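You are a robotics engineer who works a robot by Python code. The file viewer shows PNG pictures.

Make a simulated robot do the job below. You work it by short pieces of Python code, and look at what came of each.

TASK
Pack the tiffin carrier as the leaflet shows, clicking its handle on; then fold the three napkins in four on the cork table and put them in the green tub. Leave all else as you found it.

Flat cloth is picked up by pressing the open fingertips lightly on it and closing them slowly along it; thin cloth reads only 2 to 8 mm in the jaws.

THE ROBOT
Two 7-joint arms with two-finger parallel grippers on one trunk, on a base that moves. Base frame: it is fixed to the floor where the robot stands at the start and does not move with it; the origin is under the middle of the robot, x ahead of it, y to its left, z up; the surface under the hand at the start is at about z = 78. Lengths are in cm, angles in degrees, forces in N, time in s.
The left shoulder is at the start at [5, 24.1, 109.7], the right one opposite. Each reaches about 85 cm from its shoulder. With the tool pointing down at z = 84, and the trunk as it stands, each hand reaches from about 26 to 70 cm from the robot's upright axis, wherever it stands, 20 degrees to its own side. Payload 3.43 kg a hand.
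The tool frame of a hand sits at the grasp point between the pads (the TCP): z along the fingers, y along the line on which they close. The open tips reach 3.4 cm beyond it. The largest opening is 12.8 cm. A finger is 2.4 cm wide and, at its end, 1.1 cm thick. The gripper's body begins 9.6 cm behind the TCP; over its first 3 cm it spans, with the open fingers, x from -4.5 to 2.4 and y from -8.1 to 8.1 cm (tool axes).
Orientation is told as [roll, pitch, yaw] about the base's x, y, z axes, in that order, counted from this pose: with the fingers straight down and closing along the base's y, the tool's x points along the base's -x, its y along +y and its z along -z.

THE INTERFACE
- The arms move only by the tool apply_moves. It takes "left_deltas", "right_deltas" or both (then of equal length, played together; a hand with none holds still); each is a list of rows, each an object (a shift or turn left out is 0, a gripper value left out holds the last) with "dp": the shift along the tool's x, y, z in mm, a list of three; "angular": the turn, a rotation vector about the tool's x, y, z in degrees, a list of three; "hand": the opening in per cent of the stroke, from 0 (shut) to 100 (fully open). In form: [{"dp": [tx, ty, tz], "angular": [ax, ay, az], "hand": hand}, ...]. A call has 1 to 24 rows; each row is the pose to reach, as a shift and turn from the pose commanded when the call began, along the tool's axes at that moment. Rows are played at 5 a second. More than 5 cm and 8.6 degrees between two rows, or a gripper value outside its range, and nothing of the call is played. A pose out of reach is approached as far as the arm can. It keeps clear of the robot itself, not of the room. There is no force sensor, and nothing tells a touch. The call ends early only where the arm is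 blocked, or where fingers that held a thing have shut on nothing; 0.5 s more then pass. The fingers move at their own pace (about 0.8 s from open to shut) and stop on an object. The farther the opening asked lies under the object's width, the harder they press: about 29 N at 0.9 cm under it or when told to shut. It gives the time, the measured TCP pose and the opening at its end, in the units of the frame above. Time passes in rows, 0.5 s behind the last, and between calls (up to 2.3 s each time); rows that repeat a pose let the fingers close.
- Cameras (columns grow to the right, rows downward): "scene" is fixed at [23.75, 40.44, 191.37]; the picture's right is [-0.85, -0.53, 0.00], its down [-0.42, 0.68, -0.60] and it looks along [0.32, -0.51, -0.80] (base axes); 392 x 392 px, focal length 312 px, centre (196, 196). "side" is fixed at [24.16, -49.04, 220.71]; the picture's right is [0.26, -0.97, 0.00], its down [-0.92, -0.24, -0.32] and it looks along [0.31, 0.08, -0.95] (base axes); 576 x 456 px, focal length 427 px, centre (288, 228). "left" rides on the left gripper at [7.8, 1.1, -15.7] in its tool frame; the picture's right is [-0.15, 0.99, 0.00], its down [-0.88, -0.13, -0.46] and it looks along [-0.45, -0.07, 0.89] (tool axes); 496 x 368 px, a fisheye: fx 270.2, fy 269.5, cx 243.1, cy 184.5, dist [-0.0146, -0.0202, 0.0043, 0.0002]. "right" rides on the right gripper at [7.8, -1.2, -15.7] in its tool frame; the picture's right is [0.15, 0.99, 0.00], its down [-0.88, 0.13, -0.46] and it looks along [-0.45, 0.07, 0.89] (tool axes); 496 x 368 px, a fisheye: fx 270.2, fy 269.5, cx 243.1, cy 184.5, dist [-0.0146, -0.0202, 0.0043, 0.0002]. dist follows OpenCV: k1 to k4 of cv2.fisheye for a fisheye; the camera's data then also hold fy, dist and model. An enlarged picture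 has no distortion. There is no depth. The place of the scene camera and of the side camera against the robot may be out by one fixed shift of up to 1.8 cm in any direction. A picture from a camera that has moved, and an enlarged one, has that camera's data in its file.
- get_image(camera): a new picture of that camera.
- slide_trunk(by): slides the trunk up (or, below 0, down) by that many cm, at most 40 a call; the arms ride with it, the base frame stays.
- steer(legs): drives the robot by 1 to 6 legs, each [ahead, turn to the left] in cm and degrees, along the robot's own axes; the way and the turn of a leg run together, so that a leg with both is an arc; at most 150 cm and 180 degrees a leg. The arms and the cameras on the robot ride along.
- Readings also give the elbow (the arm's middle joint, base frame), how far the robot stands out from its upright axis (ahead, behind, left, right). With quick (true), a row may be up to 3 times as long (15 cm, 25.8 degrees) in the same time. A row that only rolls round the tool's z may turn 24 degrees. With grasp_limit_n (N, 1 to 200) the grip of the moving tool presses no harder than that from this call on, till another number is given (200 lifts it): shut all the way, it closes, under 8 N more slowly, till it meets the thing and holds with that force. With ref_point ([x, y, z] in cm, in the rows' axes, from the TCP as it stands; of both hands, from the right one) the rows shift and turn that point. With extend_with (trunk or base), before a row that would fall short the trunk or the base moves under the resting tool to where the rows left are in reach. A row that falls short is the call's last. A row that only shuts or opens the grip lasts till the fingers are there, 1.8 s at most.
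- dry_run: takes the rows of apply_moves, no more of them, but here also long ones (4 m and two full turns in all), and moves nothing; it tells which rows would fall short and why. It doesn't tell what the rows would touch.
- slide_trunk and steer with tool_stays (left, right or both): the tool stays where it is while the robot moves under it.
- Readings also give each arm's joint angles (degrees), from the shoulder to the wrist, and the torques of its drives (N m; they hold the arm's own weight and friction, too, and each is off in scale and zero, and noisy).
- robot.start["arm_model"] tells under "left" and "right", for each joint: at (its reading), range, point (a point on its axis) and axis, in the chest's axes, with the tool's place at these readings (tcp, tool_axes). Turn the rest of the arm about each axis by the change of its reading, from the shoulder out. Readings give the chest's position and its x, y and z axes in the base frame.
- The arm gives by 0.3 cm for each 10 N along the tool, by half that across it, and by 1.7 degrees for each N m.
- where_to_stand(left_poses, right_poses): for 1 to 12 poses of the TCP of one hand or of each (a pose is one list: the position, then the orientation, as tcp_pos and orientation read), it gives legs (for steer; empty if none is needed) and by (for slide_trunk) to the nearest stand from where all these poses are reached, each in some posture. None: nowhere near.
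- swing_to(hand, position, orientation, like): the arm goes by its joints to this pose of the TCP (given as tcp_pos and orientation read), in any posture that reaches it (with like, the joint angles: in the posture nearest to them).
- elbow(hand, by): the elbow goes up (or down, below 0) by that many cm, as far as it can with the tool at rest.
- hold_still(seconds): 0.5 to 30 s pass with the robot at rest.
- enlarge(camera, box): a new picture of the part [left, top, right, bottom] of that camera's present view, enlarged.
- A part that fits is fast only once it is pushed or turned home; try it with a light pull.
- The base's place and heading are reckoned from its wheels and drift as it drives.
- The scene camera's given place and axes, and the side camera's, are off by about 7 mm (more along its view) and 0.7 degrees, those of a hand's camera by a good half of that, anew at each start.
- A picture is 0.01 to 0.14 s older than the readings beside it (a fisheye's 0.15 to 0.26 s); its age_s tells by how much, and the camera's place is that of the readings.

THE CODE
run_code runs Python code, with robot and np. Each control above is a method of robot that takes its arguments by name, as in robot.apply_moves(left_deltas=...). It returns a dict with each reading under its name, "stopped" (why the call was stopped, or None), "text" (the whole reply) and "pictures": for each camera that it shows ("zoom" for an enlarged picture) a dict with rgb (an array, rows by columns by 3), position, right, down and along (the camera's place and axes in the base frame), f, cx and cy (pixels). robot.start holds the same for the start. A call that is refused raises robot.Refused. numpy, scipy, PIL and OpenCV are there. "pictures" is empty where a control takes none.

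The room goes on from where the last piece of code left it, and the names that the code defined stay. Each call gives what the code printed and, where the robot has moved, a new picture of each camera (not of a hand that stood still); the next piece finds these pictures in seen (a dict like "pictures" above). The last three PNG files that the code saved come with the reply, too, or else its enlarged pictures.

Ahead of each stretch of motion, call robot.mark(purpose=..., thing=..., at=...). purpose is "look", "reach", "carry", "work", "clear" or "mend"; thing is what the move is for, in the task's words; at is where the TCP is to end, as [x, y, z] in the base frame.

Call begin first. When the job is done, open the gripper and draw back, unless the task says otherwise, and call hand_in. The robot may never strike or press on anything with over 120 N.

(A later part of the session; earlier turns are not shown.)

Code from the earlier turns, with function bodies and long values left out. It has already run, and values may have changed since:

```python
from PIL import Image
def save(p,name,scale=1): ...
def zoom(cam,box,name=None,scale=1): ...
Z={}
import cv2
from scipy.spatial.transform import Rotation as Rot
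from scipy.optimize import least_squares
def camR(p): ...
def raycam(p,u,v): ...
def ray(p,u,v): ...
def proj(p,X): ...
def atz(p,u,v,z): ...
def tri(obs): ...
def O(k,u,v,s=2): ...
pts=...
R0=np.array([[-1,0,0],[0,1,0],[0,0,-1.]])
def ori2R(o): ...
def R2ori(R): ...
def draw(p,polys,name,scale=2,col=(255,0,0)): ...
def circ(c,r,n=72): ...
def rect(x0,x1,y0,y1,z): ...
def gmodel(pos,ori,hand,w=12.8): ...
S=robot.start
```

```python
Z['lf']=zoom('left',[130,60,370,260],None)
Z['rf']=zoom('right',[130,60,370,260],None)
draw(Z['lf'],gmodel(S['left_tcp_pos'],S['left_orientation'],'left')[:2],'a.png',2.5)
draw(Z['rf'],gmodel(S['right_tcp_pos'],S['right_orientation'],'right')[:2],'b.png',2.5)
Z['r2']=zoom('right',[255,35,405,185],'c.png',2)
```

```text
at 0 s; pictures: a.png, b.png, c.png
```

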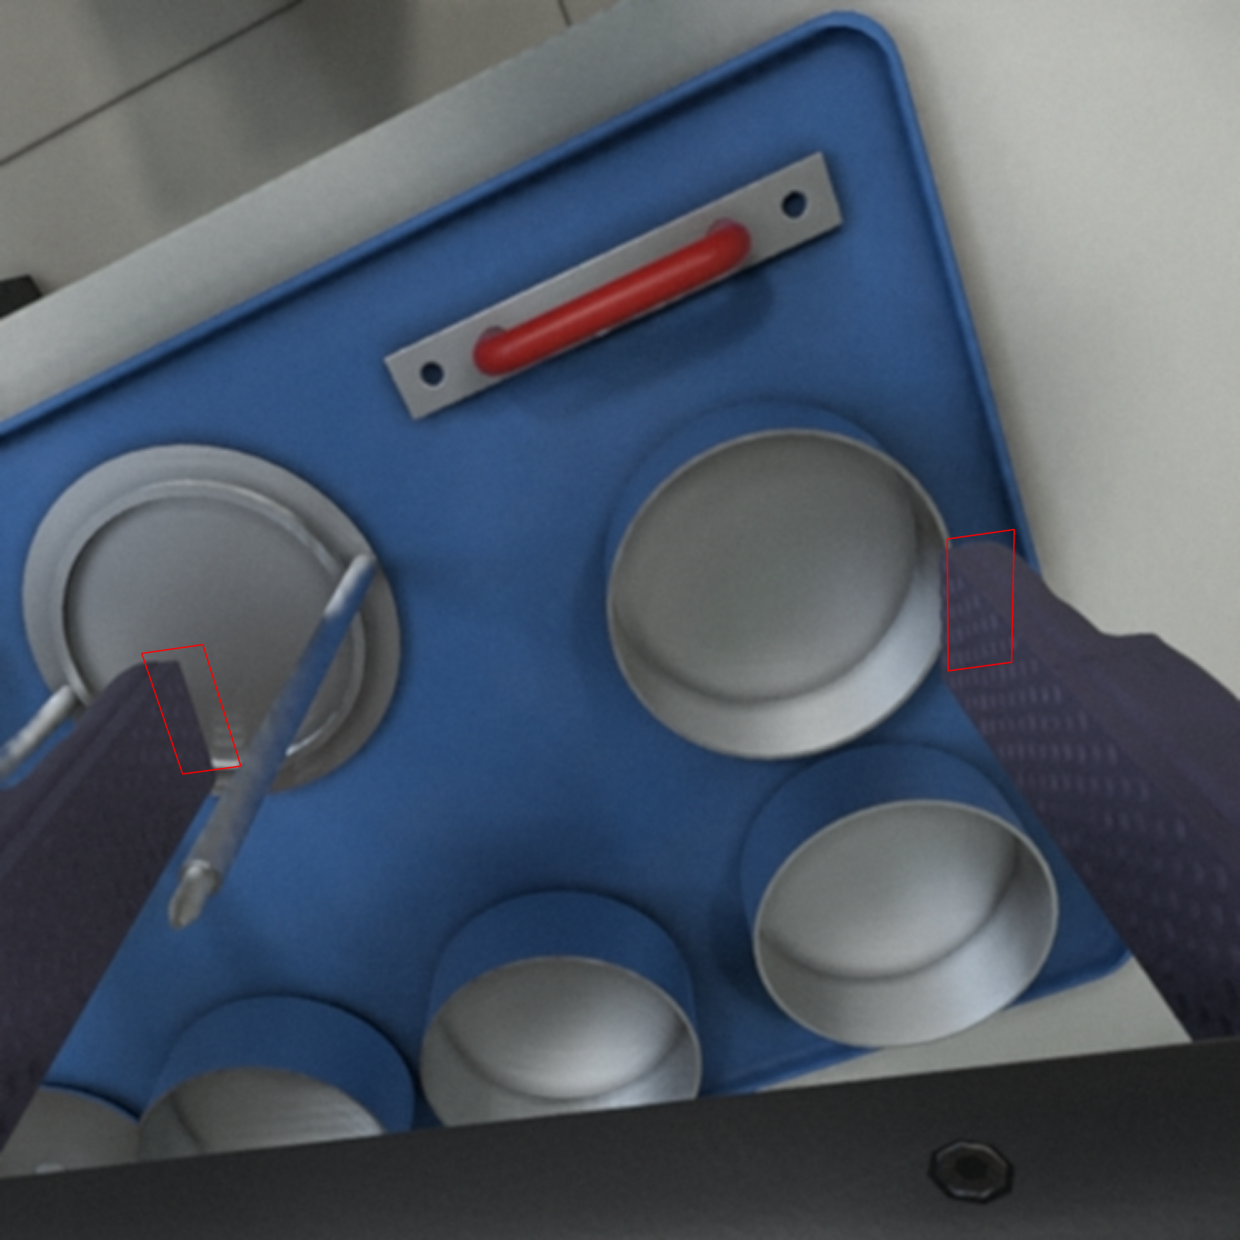

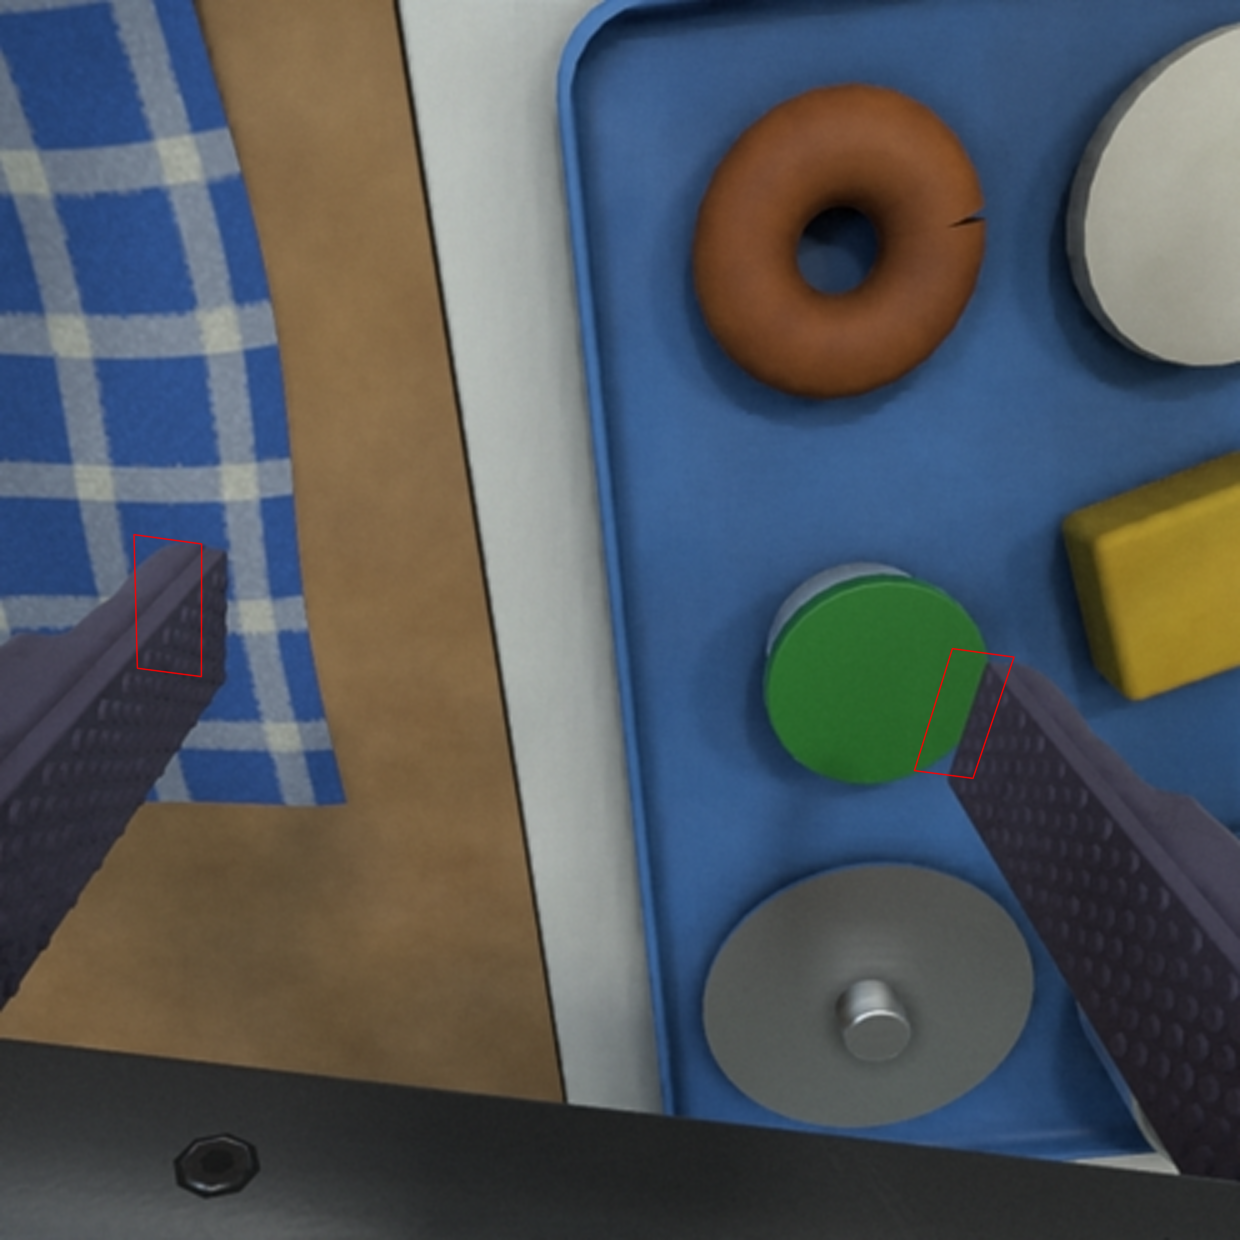

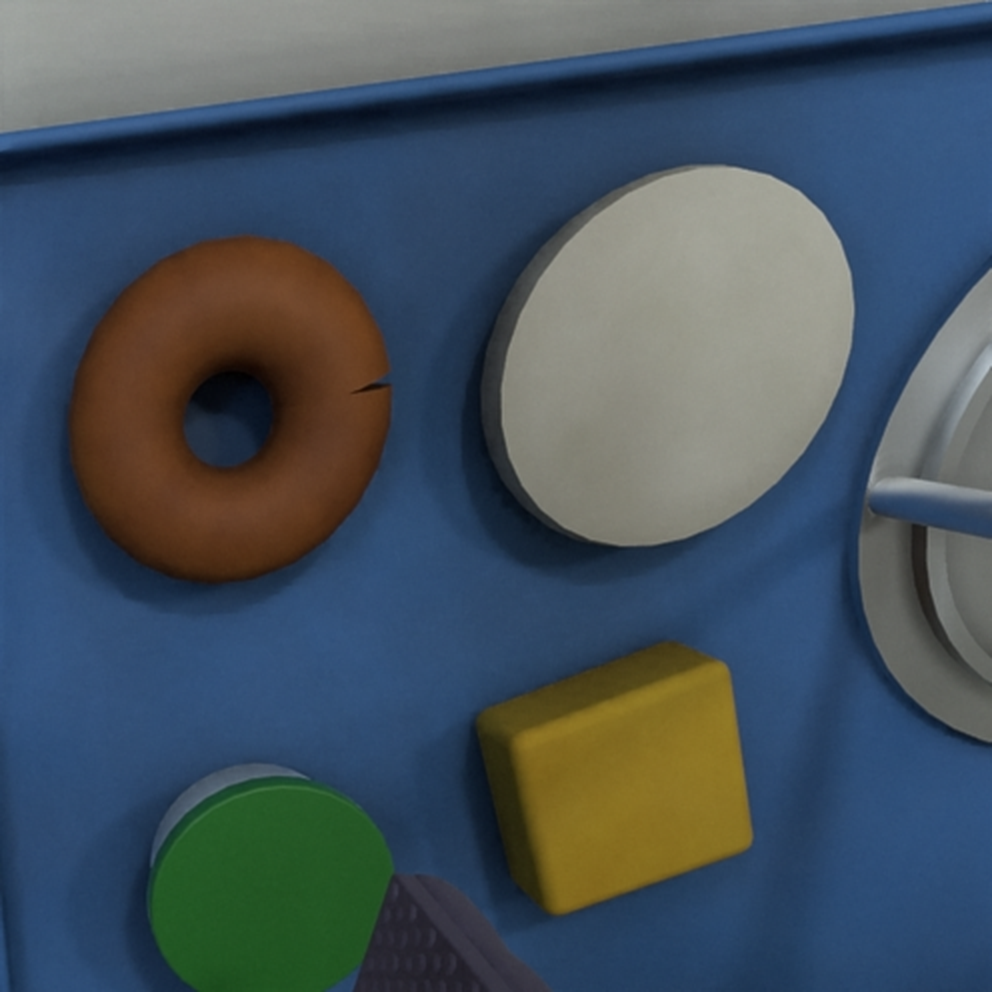

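```python
camof={'s1':'side','c1':'scene','c2':'scene','l1':'left','l2':'left','r1':'right','r2':'right','lf':'left','rf':'right','g1':'scene','g2':'side','g3':'side','n0':'side'}
scl={'s1':2,'c1':2.5,'c2':2.5,'l1':2,'l2':2,'r1':2,'r2':2,'lf':2.5,'rf':2.5,'g1':2.5,'g2':2,'g3':2,'n0':2}
for k in camof: Z[k]['cam']=camof[k]
def zz(key,cam,box,name=None,s=2):
    Z[key]=zoom(cam,box,name,s); Z[key]['cam']=cam; scl[key]=s; return Z[key]
zz('s2','side',[55,225,150,300],'a.png',2)
zz('r3','right',[0,0,220,220],'b.png',2.5)
zz('c3','scene',[195,155,275,235],'c.png',2.5)
```

```text
at 0 s; pictures: a.png, b.png, c.png
```

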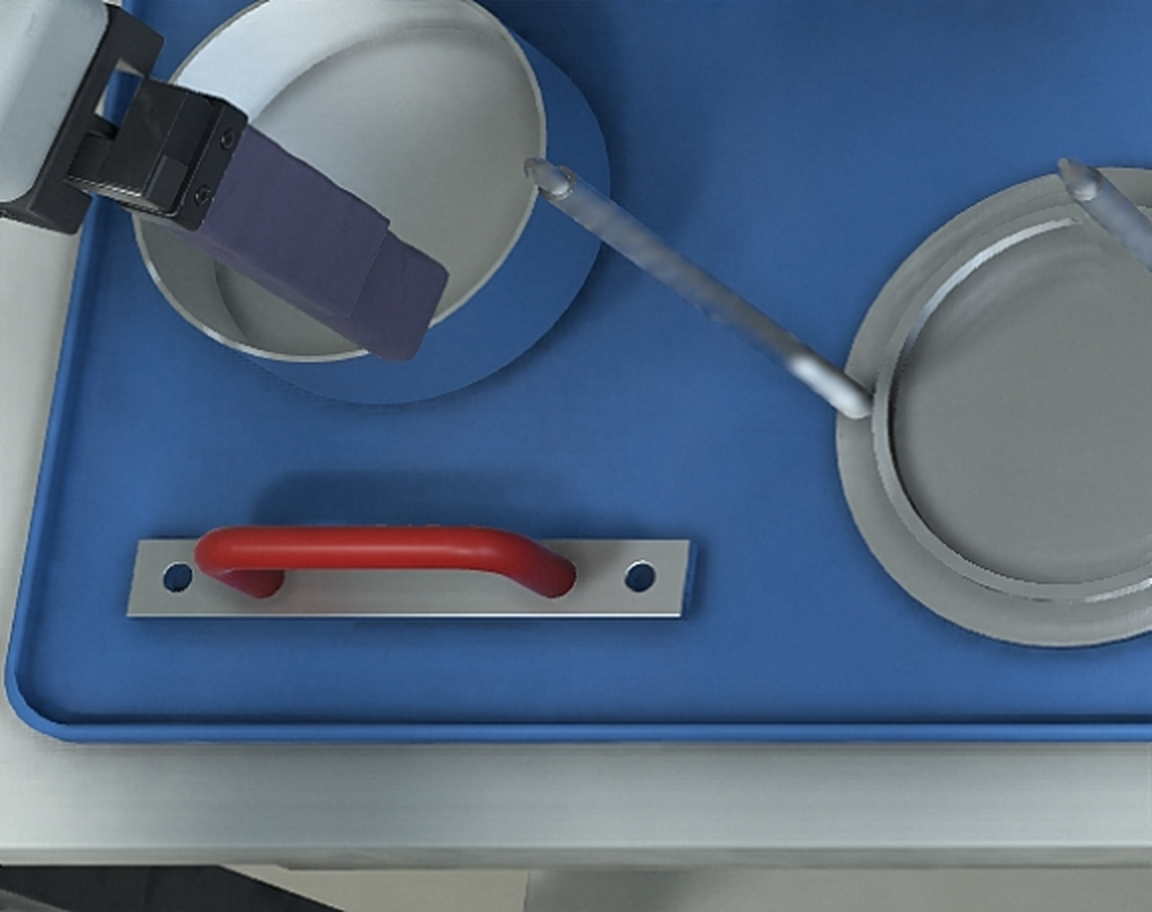

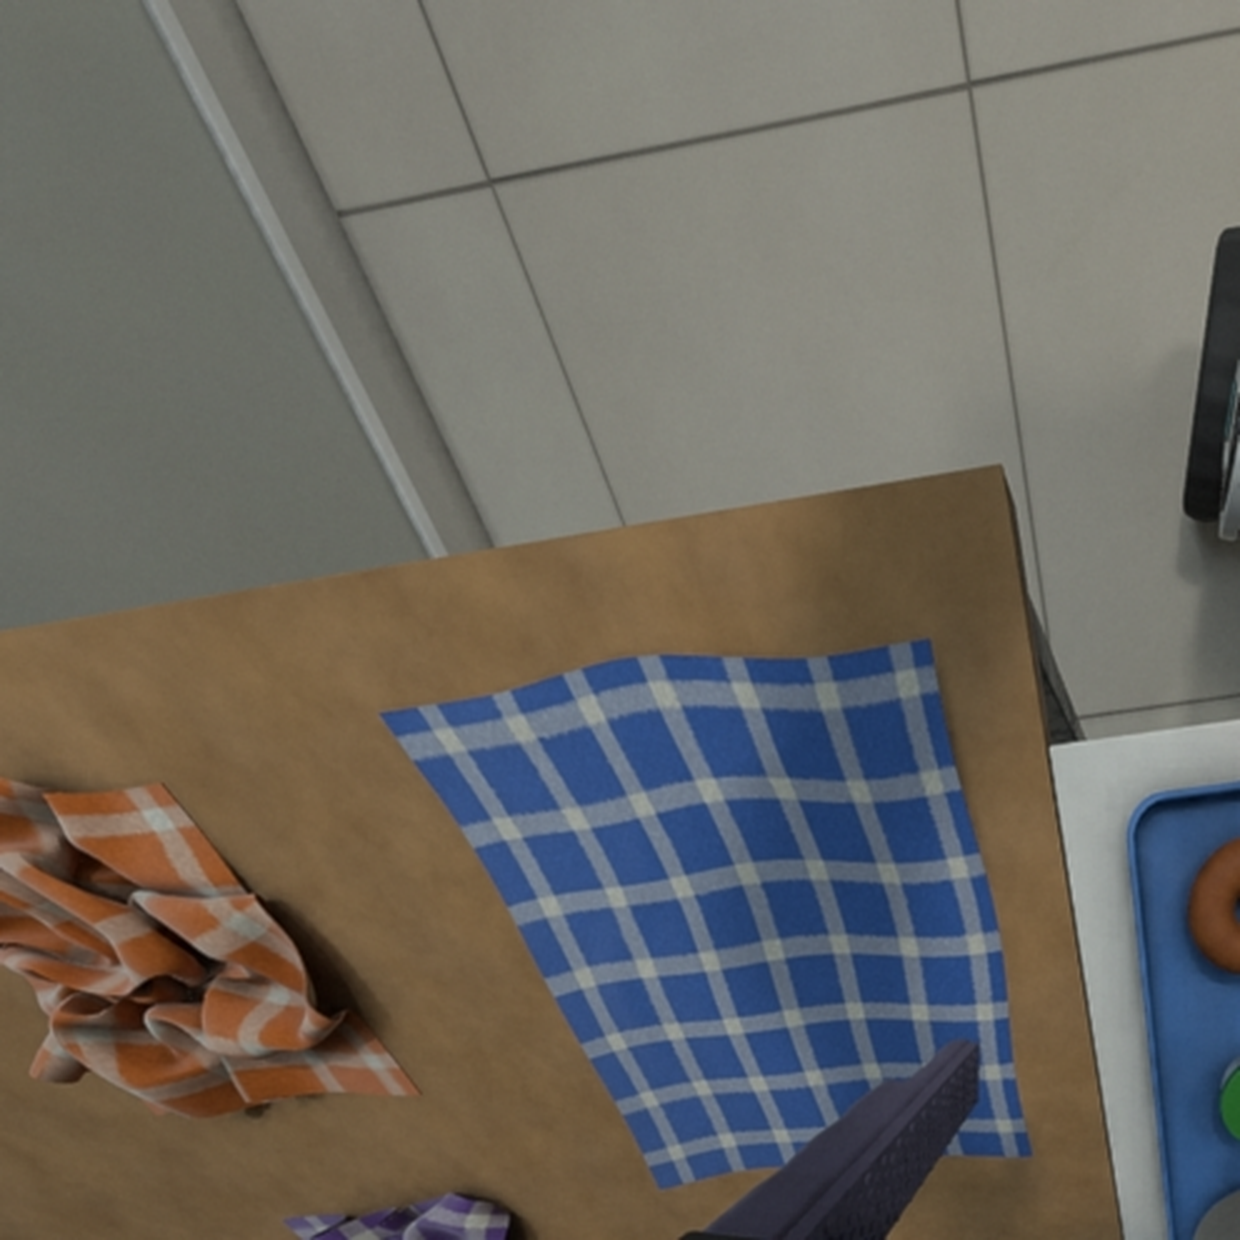

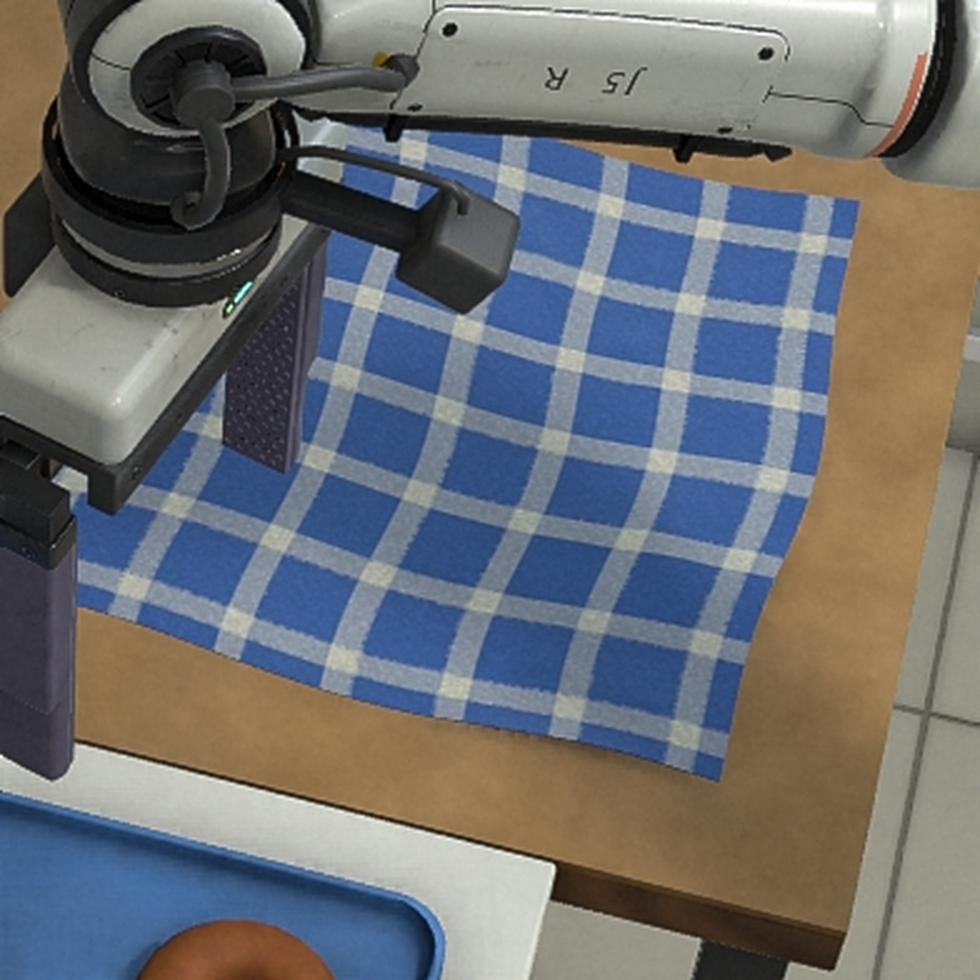

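```python
CAMS=['scene','side','left','right']
CORR={c:np.zeros(6) for c in CAMS}
def cp(p,corr=None):
    c=(CORR if corr is None else corr)[p['cam']]; R=camR(p)
    q=dict(p); R2=R@Rot.from_rotvec(np.radians(c[3:])).as_matrix()
    q['position']=np.array(p['position'])+R@c[:3]; q['right'],q['down'],q['along']=R2.T
    return q
PT={
'tipL':[('s1',43,284,2),('l1',459,903,3)],
'tipR':[('s1',577,283,2),('r1',948,895,3),('c1',528,340,2)],
'shL':[('s1',75,303,2),('l1',492,838,3)],
'shR':[('s1',599,304,2),('r1',838,878,3),('c1',528,372,3)],
'holeR':[('s1',154,698,1),('s2',640,577,1),('l1',811,147,1),('l2',132,455,1),('r1',681,667,1),('c2',814,513,1)],
'holeL':[('s2',177,577,1),('l2',538,265,1)],
'hRn':[('s2',681,616,1),('l1',746,125,1),('r1',666,650,1),('c2',845,493,1)],
'hRf':[('s2',690,540,1),('l1',787,208,1),('r1',649,691,1),('c2',801,482,1)],
'hLn':[('s2',127,616,1),('l2',568,206,1),('r1',937,617,2)],
'hLf':[('s2',138,540,1),('l2',592,287,1)],
'bFL':[('g3',965,480,1),('n0',77,517,1),('rf',346,804,1),('r3',1031,1156,1),('g1',228,727,1)],
'bNL':[('r3',930,639,1),('g1',910,911,1),('c3',721,781,1)],
'bNR':[('n0',366,807,1),('r3',380,713,1),('c3',859,200,1)],
'bFR':[('n0',361,520,1),('r3',660,1189,1)],
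'oFL':[('n0',492,608,1),('r3',420,1094,1),('g1',675,113,1)],
'oNL':[('n0',513,793,1),('r3',163,783,1)],
'cork':[('r3',1001,465,1),('c3',848,935,2)],
'wt':[('r3',1051,746,1),('c3',556,866,2),('c1',938,183,2)],
'crack':[('c1',700,329,2),('r2',352,392,2),('rf',949,227,2)],
'knob':[('c1',200,168,2),('rf',877,1037,2)],
'fl1':[('r3',969,85,1),('c3',932,712,1)],
}
def toolpt(hand,P,S=S): return np.array(S[hand+'_tcp_pos'])+ori2R(S[hand+'_orientation'])@np.array(P)
def known(hw,zt):
    return [('lf',178,661,toolpt('left',[hw,-6.4,zt]),2),('lf',214,777,toolpt('left',[-hw,-6.4,zt]),2),('lf',941,549,toolpt('left',[hw,6.4,zt]),2),('lf',943,679,toolpt('left',[-hw,6.4,zt]),2),
    ('rf',227,551,toolpt('right',[hw,-6.4,zt]),2),('rf',224,682,toolpt('right',[-hw,-6.4,zt]),2),('rf',987,662,toolpt('right',[hw,6.4,zt]),2),('rf',949,781,toolpt('right',[-hw,6.4,zt]),2),
    ('g1',526,638,toolpt('right',[hw,-6.4,zt]),2),('g1',471,612,toolpt('right',[-hw,-6.4,zt]),2),('g1',321,913,toolpt('right',[1.15,7.45,zt]),4),('g1',266,887,toolpt('right',[-1.15,7.45,zt]),4),
    ('g2',445,633,toolpt('left',[hw,6.4,zt]),3),('g2',934,682,toolpt('left',[-1.15,-7.45,zt]),4),('g2',900,759,toolpt('left',[1.15,-7.45,zt]),4),('g3',349,621,toolpt('right',[hw,6.4,zt]),4)]
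names=list(PT)
X0=np.array([tri([(Z[k],u/scl[k],v/scl[k]) for k,u,v,s in PT[n]])[0] for n in names])
def unpack(x):
    return {c:x[6*i:6*i+6] for i,c in enumerate(CAMS)},x[24:27],x[27],x[28],x[29:].reshape(-1,3)
def res(x,verbose=False):
    corr,sh,hw,zt,X=unpack(x); r=[]; Q={}
    def q(k):
        if k not in Q: Q[k]=cp(Z[k],corr)
        return Q[k]
    for n,P in zip(names,X):
        for k,u,v,s in PT[n]:
            e=proj(q(k),P)[0]*scl[k]-[u,v]; r+=list(e/s/1.2)
            if verbose and np.abs(e).max()>2*s: print(n,k,e)
    for k,u,v,P,s in known(hw,zt):
        e=proj(q(k),P)[0]*scl[k]-[u,v]; r+=list(e/s/1.2)
        if verbose: print('kn',k,e)
    for c in ['scene','side']:
        R=camR(S['pictures'][c]); r+=list((corr[c][:3]-R.T@sh)/[.5,.5,.9])+list(corr[c][3:]/.5)
    for c in ['left','right']: r+=list(corr[c][:3]/[.25,.25,.4])+list(corr[c][3:]/.3)
    r+=list(sh/0.9)+[(hw-1.18)/.05,(zt-3.38)/.05]
    return np.array(r)
x0=np.r_[np.zeros(27),1.18,3.38,X0.ravel()]
sol=least_squares(res,x0,loss='soft_l1'); res(sol.x,True)
corr,sh,hw,zt,X=unpack(sol.x); CORR.update(corr)
print(corr,sh,hw,zt); cov=np.linalg.inv(sol.jac.T@sol.jac); sd=np.sqrt(np.diag(cov))
for n,P,s in zip(names,X,sd[29:].reshape(-1,3)): print(n,P,s)
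```

```text
fl1 c3 [-89.83   2.33]
kn lf [-0.91 -3.84]
kn lf [ 1.73 -0.41]
kn lf [0.4  0.75]
kn lf [-0.65  0.59]
kn rf [1.17 0.69]
kn rf [ 1.41 -0.93]
kn rf [0.12 0.44]
kn rf [-1.44 -0.03]
kn g1 [-0.29 -1.16]
kn g1 [-0.51 -1.8 ]
kn g1 [ 3.38 -3.08]
kn g1 [ 1.3  -6.97]
kn g2 [0.27 1.68]
kn g2 [-1.7   1.06]
kn g2 [-1.02 -0.17]
kn g3 [4.52 0.64]
{'scene': array([ 0.33,  1.85,  0.56,  0.44, -0.29, -0.14]), 'side': array([-0.5 ,  1.14,  1.44,  0.33,  0.42, -0.22]), 'left': array([ 0.23, -0.22,  0.53,  0.  ,  0.08, -0.04]), 'right': array([-0.6 , -0.07,  0.28,  0.28,  0.23, -0.35])} [-0.71  0.44 -1.48] 1.1541359719023183 3.365178808964613
tipL [ 45.84  12.94 100.95] [0.06 0.05 0.11]
tipR [ 49.22   0.72 100.85] [0.06 0.09 0.12]
shL [45.9  12.9  99.22] [0.06 0.05 0.12]
shR [49.22  0.8  99.09] [0.06 0.11 0.14]
holeR [39.72 16.78 78.84] [0.07 0.07 0.18]
holeL [36.4  29.   78.87] [0.09 0.12 0.31]
hRn [39.01 15.31 78.7 ] [0.07 0.07 0.18]
hRf [41.06 15.9  78.7 ] [0.08 0.07 0.18]
hLn [35.06 29.94 78.73] [0.09 0.12 0.27]
hLf [37.14 30.45 78.92] [0.1  0.13 0.34]
bFL [ 68.38 -26.54  77.88] [0.1  0.08 0.15]
bNL [ 40.83 -33.2   77.86] [0.08 0.11 0.2 ]
bNR [ 47.95 -60.37  78.03] [0.1  0.17 0.22]
bFR [ 75.41 -53.72  77.79] [0.17 0.18 0.24]
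oFL [ 69.92 -68.    77.71] [0.14 0.2  0.24]
oNL [ 52.85 -73.36  77.77] [0.12 0.21 0.24]
cork [ 34.45 -30.14  77.52] [0.1  0.1  0.22]
wt [ 44.11 -27.17  77.73] [0.08 0.09 0.22]
crack [ 49.02 -13.09  80.62] [0.06 0.06 0.19]
knob [73.06 -8.22 80.41] [0.15 0.1  0.22]
fl1 [ 36.27 -27.21  93.11] [0.14 0.08 0.23]
at 0 s; pictures: none, as the robot has not moved
```

```python
PT.pop('fl1'); names=list(PT)
X0=np.array([tri([(Z[k],u/scl[k],v/scl[k]) for k,u,v,s in PT[n]])[0] for n in names])
x0=np.r_[np.zeros(27),1.18,3.38,X0.ravel()]
sol=least_squares(res,x0,loss='soft_l1')
corr,sh,hw,zt,X=unpack(sol.x); CORR.update(corr); print(corr)
W=dict(zip(names,X))
for n in names: print(n,W[n])
zz('s3','side',[68,170,163,245]); zz('s4','side',[140,170,235,245]); zz('s5','side',[140,220,235,295])
from scipy.ndimage import map_coordinates, gaussian_filter
def edges(p,c,r,feat,win=5,n=90,sign=1,ang=None,thr=4):
    # feature image edges along outward normals; sign=+1: feature rises outward
    F=gaussian_filter(feat(p['rgb'].astype(float)),0.7)
    t=np.linspace(0,2*np.pi,n,endpoint=False) if ang is None else np.radians(np.linspace(ang[0],ang[1],n))
    P=np.c_[c[0]+r*np.cos(t),c[1]+r*np.sin(t),np.full(n,c[2])]
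    T=np.c_[-np.sin(t),np.cos(t),0*t]; N=np.c_[np.cos(t),np.sin(t),0*t]
    uv=proj(p,P); tg=proj(p,P+0.01*T)-uv; nn=proj(p,P+0.01*N)-uv
    nm=np.c_[tg[:,1],-tg[:,0]]; nm/=np.linalg.norm(nm,axis=1)[:,None]; nm*=np.sign((nm*nn).sum(1))[:,None]
    s=np.arange(-win,win+.01,.25); out=[]
    H,Wd=F.shape
    for a,b in zip(uv,nm):
        q=a+s[:,None]*b
        if q.min()<1 or q[:,0].max()>Wd-1 or q[:,1].max()>H-1: continue
        v=map_coordinates(F,[q[:,1]-.5,q[:,0]-.5],order=1); g=sign*np.gradient(v,s) if sign else np.abs(np.gradient(v,s))
        g=gaussian_filter(g,2)
        i=g.argmax()
        if g[i]>thr and 0<i<len(s)-1: out.append(q[i])
    return np.array(out).reshape(-1,2)
blue=lambda a:a[...,2]-a[...,0]
red=lambda a:-a[...,0]
def cres(p,E,c,r):
    o=np.array(p['position']);R=camR(p); D=np.array([raycam(p,*e) for e in E])@R.T
    Q=o+D*((c[2]-o[2])/D[:,2])[:,None]
    return np.hypot(Q[:,0]-c[0],Q[:,1]-c[1])-r
def fitcirc(keys,c,r,feat=red,wins=(10,5,3),fixz=False,fixr=False,sign=1,thr=4,ang=None):
    c=np.array(c,float); ps=[cp(Z[k]) for k in keys]
    for w in wins:
        Es=[edges(p,c,r,feat,w,sign=sign,thr=thr,ang=ang) for p in ps]; c0=c.copy(); r0=r
        f=lambda x:np.r_[np.concatenate([cres(p,E,x[:3],x[3]) for p,E in zip(ps,Es) if len(E)]),(x[2]-c0[2])*(100 if fixz else 0.01),(x[3]-r0)*(100 if fixr else 0.01)]
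        s=least_squares(f,np.r_[c,r],loss='cauchy',f_scale=0.04); c=s.x[:3]; r=s.x[3]
    print(keys,c,round(r,3),[(len(E),round(float(np.median(np.abs(cres(p,E,c,r)))),3)) for p,E in zip(ps,Es) if len(E)])
    return c,r,Es
def t3(*obs): return tri([(cp(Z[k]),u/scl[k],v/scl[k]) for k,u,v in obs])
A0=t3(('g2',841,594),('l2',523,700))[0]; B0=t3(('g2',904,199),('c2',224,498),('lf',906,922))[0]; C0=t3(('c2',340,186),('lf',561,1060))[0]
print(A0,B0,C0, atz(cp(Z['c1']),95/2.5,376/2.5,B0[2]))
```

```text
{'scene': array([ 0.43,  1.46,  0.23,  0.28, -0.34, -0.13]), 'side': array([-0.34,  1.1 ,  1.41,  0.31,  0.36, -0.23]), 'left': array([ 0.19, -0.2 ,  0.53,  0.06,  0.2 ,  0.01]), 'right': array([-0.57, -0.07,  0.31,  0.3 ,  0.17, -0.36])}
tipL [ 45.85  12.93 100.92]
tipR [ 49.23   0.68 100.83]
shL [45.91 12.89 99.18]
shR [49.23  0.77 99.06]
holeR [39.71 16.81 78.73]
holeL [36.4  29.08 78.73]
hRn [39.   15.34 78.6 ]
hRf [41.06 15.93 78.6 ]
hLn [35.05 30.02 78.59]
hLf [37.13 30.54 78.78]
bFL [ 68.41 -26.56  77.83]
bNL [ 40.82 -33.23  77.83]
bNR [ 47.93 -60.43  77.99]
bFR [ 75.42 -53.75  77.77]
oFL [ 69.92 -68.02  77.71]
oNL [ 52.84 -73.4   77.78]
cork [ 34.43 -30.16  77.45]
wt [ 44.1  -27.18  77.71]
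crack [ 49.03 -13.09  80.61]
knob [73.11 -8.22 80.34]
[47.71 27.27 82.81] [61.4  30.99 82.79] [66.59 16.95 82.04] [69.53  3.81 82.79]
at 0 s; pictures: 024_zoom.png, 025_zoom.png, 026_zoom.png
```

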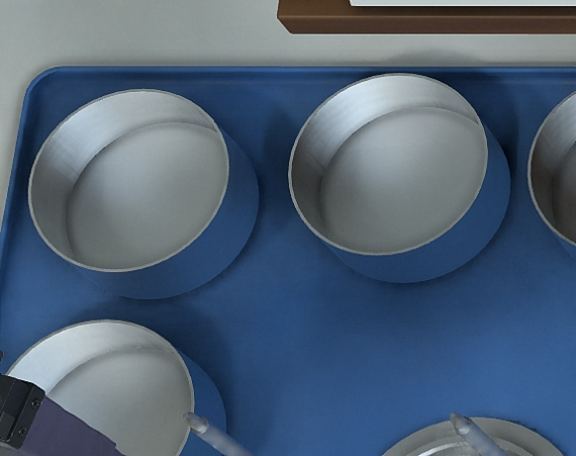

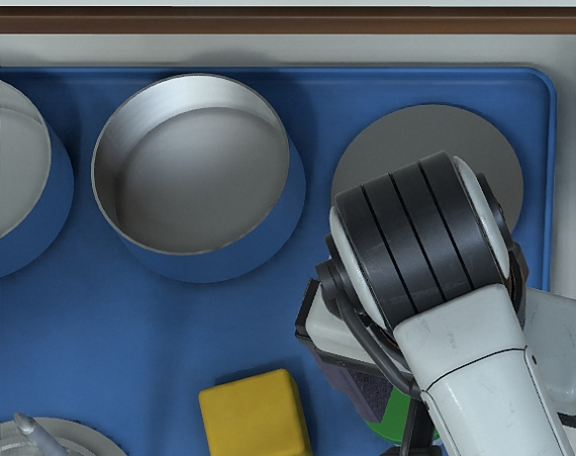

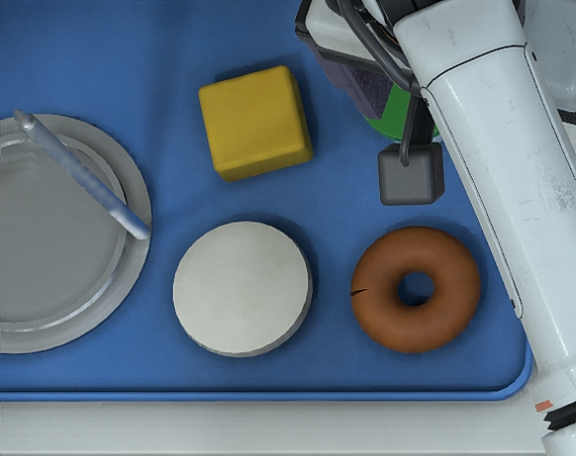

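```python
OB={}
OB['A']=fitcirc(['g2','l2','c2'],A0,5.5)[:2]
OB['B']=fitcirc(['s3','lf','c2'],B0,5.5)[:2]
OB['C']=fitcirc(['s3','lf','c2'],[66.4,17,82.8],5.5)[:2]
OB['D']=fitcirc(['s4','c1','lf'],[69.7,4,82.8],5.5)[:2]
OB['base']=fitcirc(['s1','l1','c1','r1'],[47.55,6.8,78.6],6.9)[:2]
OB['idli']=fitcirc(['s5','r2','c1'],[47.3,-5.9,80.4],3.7,feat=lambda a:-a[...,1])[:2]
OB['vada']=fitcirc(['s5','r2','c1'],[49.7,-15.2,79.6],3.5,feat=blue)[:2]
OB['green']=fitcirc(['rf','c1'],[60.1,-11.8,81.4],2.7,feat=lambda a:a[...,2]-a[...,1])[:2]
OB['lid']=fitcirc(['rf','c1','s4'],[73.1,-8.2,78.7],5.5,feat=blue)[:2]
polys=[circ(*v) for v in OB.values()]
draw(cp(Z['lf']),polys,'a.png',2.5); draw(cp(Z['c1']),polys,'b.png',2.5); draw(cp(Z['s5']),polys,'c.png',2)
```

```text
['g2', 'l2', 'c2'] [47.8  27.12 83.25] 5.608 [(75, 0.002), (82, 0.014), (58, 0.083)]
['s3', 'lf', 'c2'] [61.39 30.87 83.13] 5.619 [(89, 0.014), (90, 0.05), (90, 0.027)]
['s3', 'lf', 'c2'] [66.12 17.09 83.17] 5.612 [(88, 0.001), (59, 0.028), (90, 0.03)]
['s4', 'c1', 'lf'] [69.59  3.98 83.18] 5.566 [(90, 0.035), (56, 0.026), (31, 0.06)]
['s1', 'l1', 'c1', 'r1'] [47.59  6.88 78.5 ] 6.912 [(87, 0.015), (73, 0.014), (42, 0.012), (85, 0.021)]
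['s5', 'r2', 'c1'] [47.48 -6.14 79.99] 3.71 [(88, 0.014), (90, 0.01), (90, 0.024)]
['s5', 'r2', 'c1'] [ 49.97 -15.3   79.35] 3.595 [(90, 0.015), (89, 0.012), (90, 0.045)]
['rf', 'c1'] [ 60.57 -11.83  81.04] 3.072 [(84, 0.026), (90, 0.03)]
['rf', 'c1', 's4'] [73.01 -8.26 78.87] 5.606 [(90, 0.022), (79, 0.031), (55, 0.015)]
at 0 s; pictures: a.png, b.png, c.png
```

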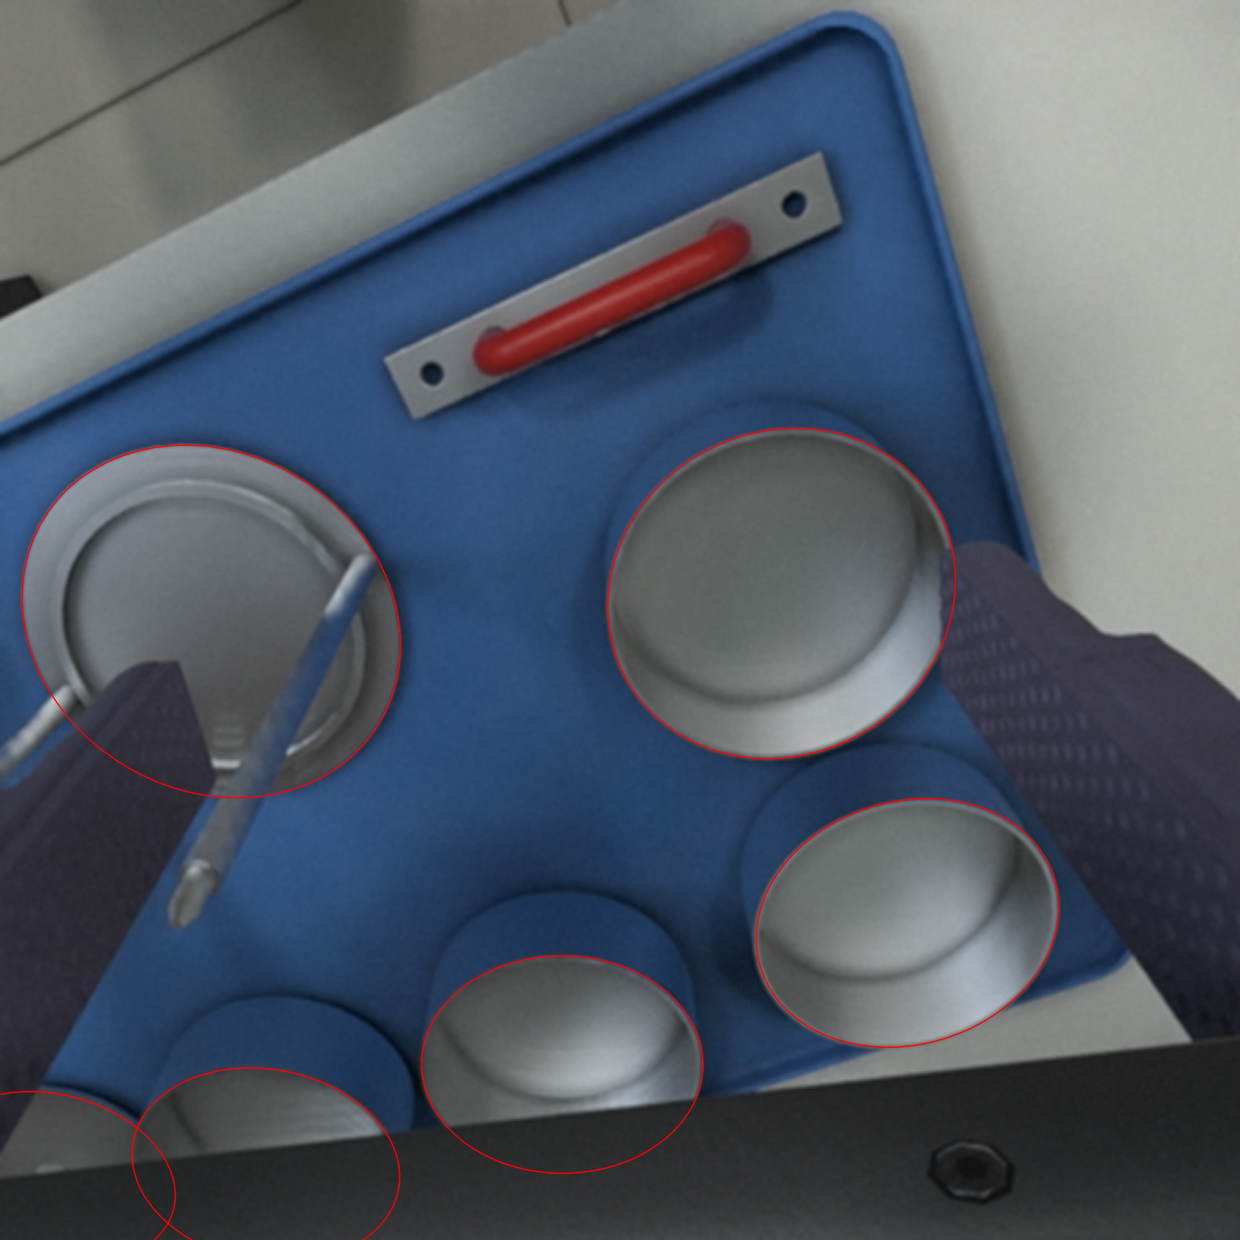

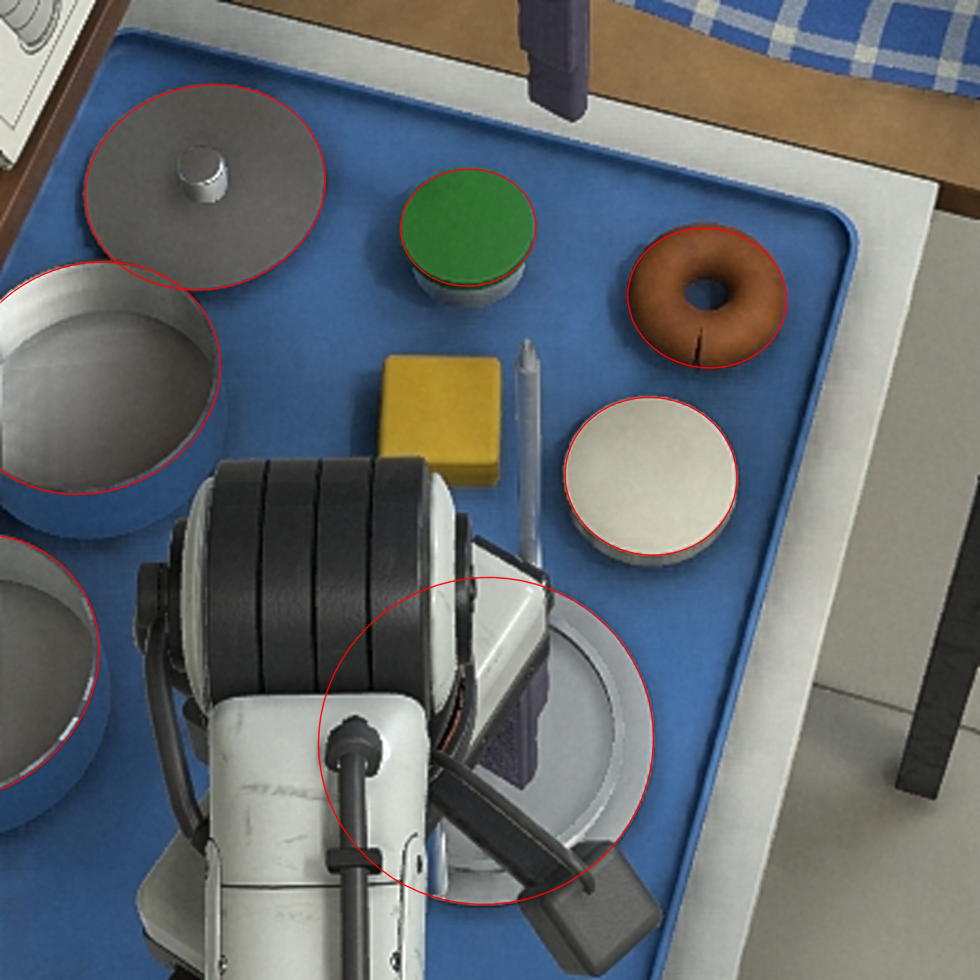

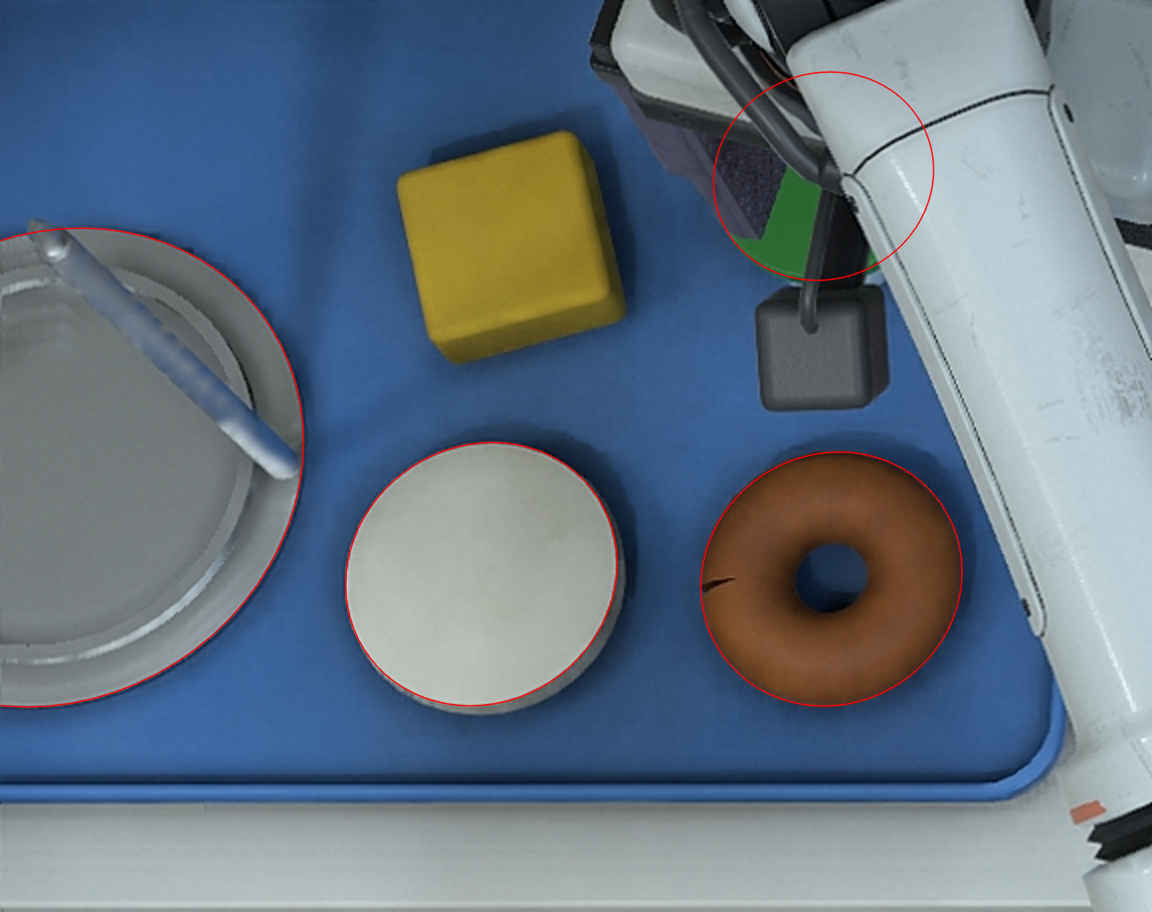

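```python
zz('lf2','left',[310,120,460,270],'a.png',2); zz('rf2','right',[30,120,180,270],'b.png',2)
zz('c4','scene',[65,175,175,285],'c.png',2.5)
```

```text
at 0 s; pictures: a.png, b.png, c.png
```

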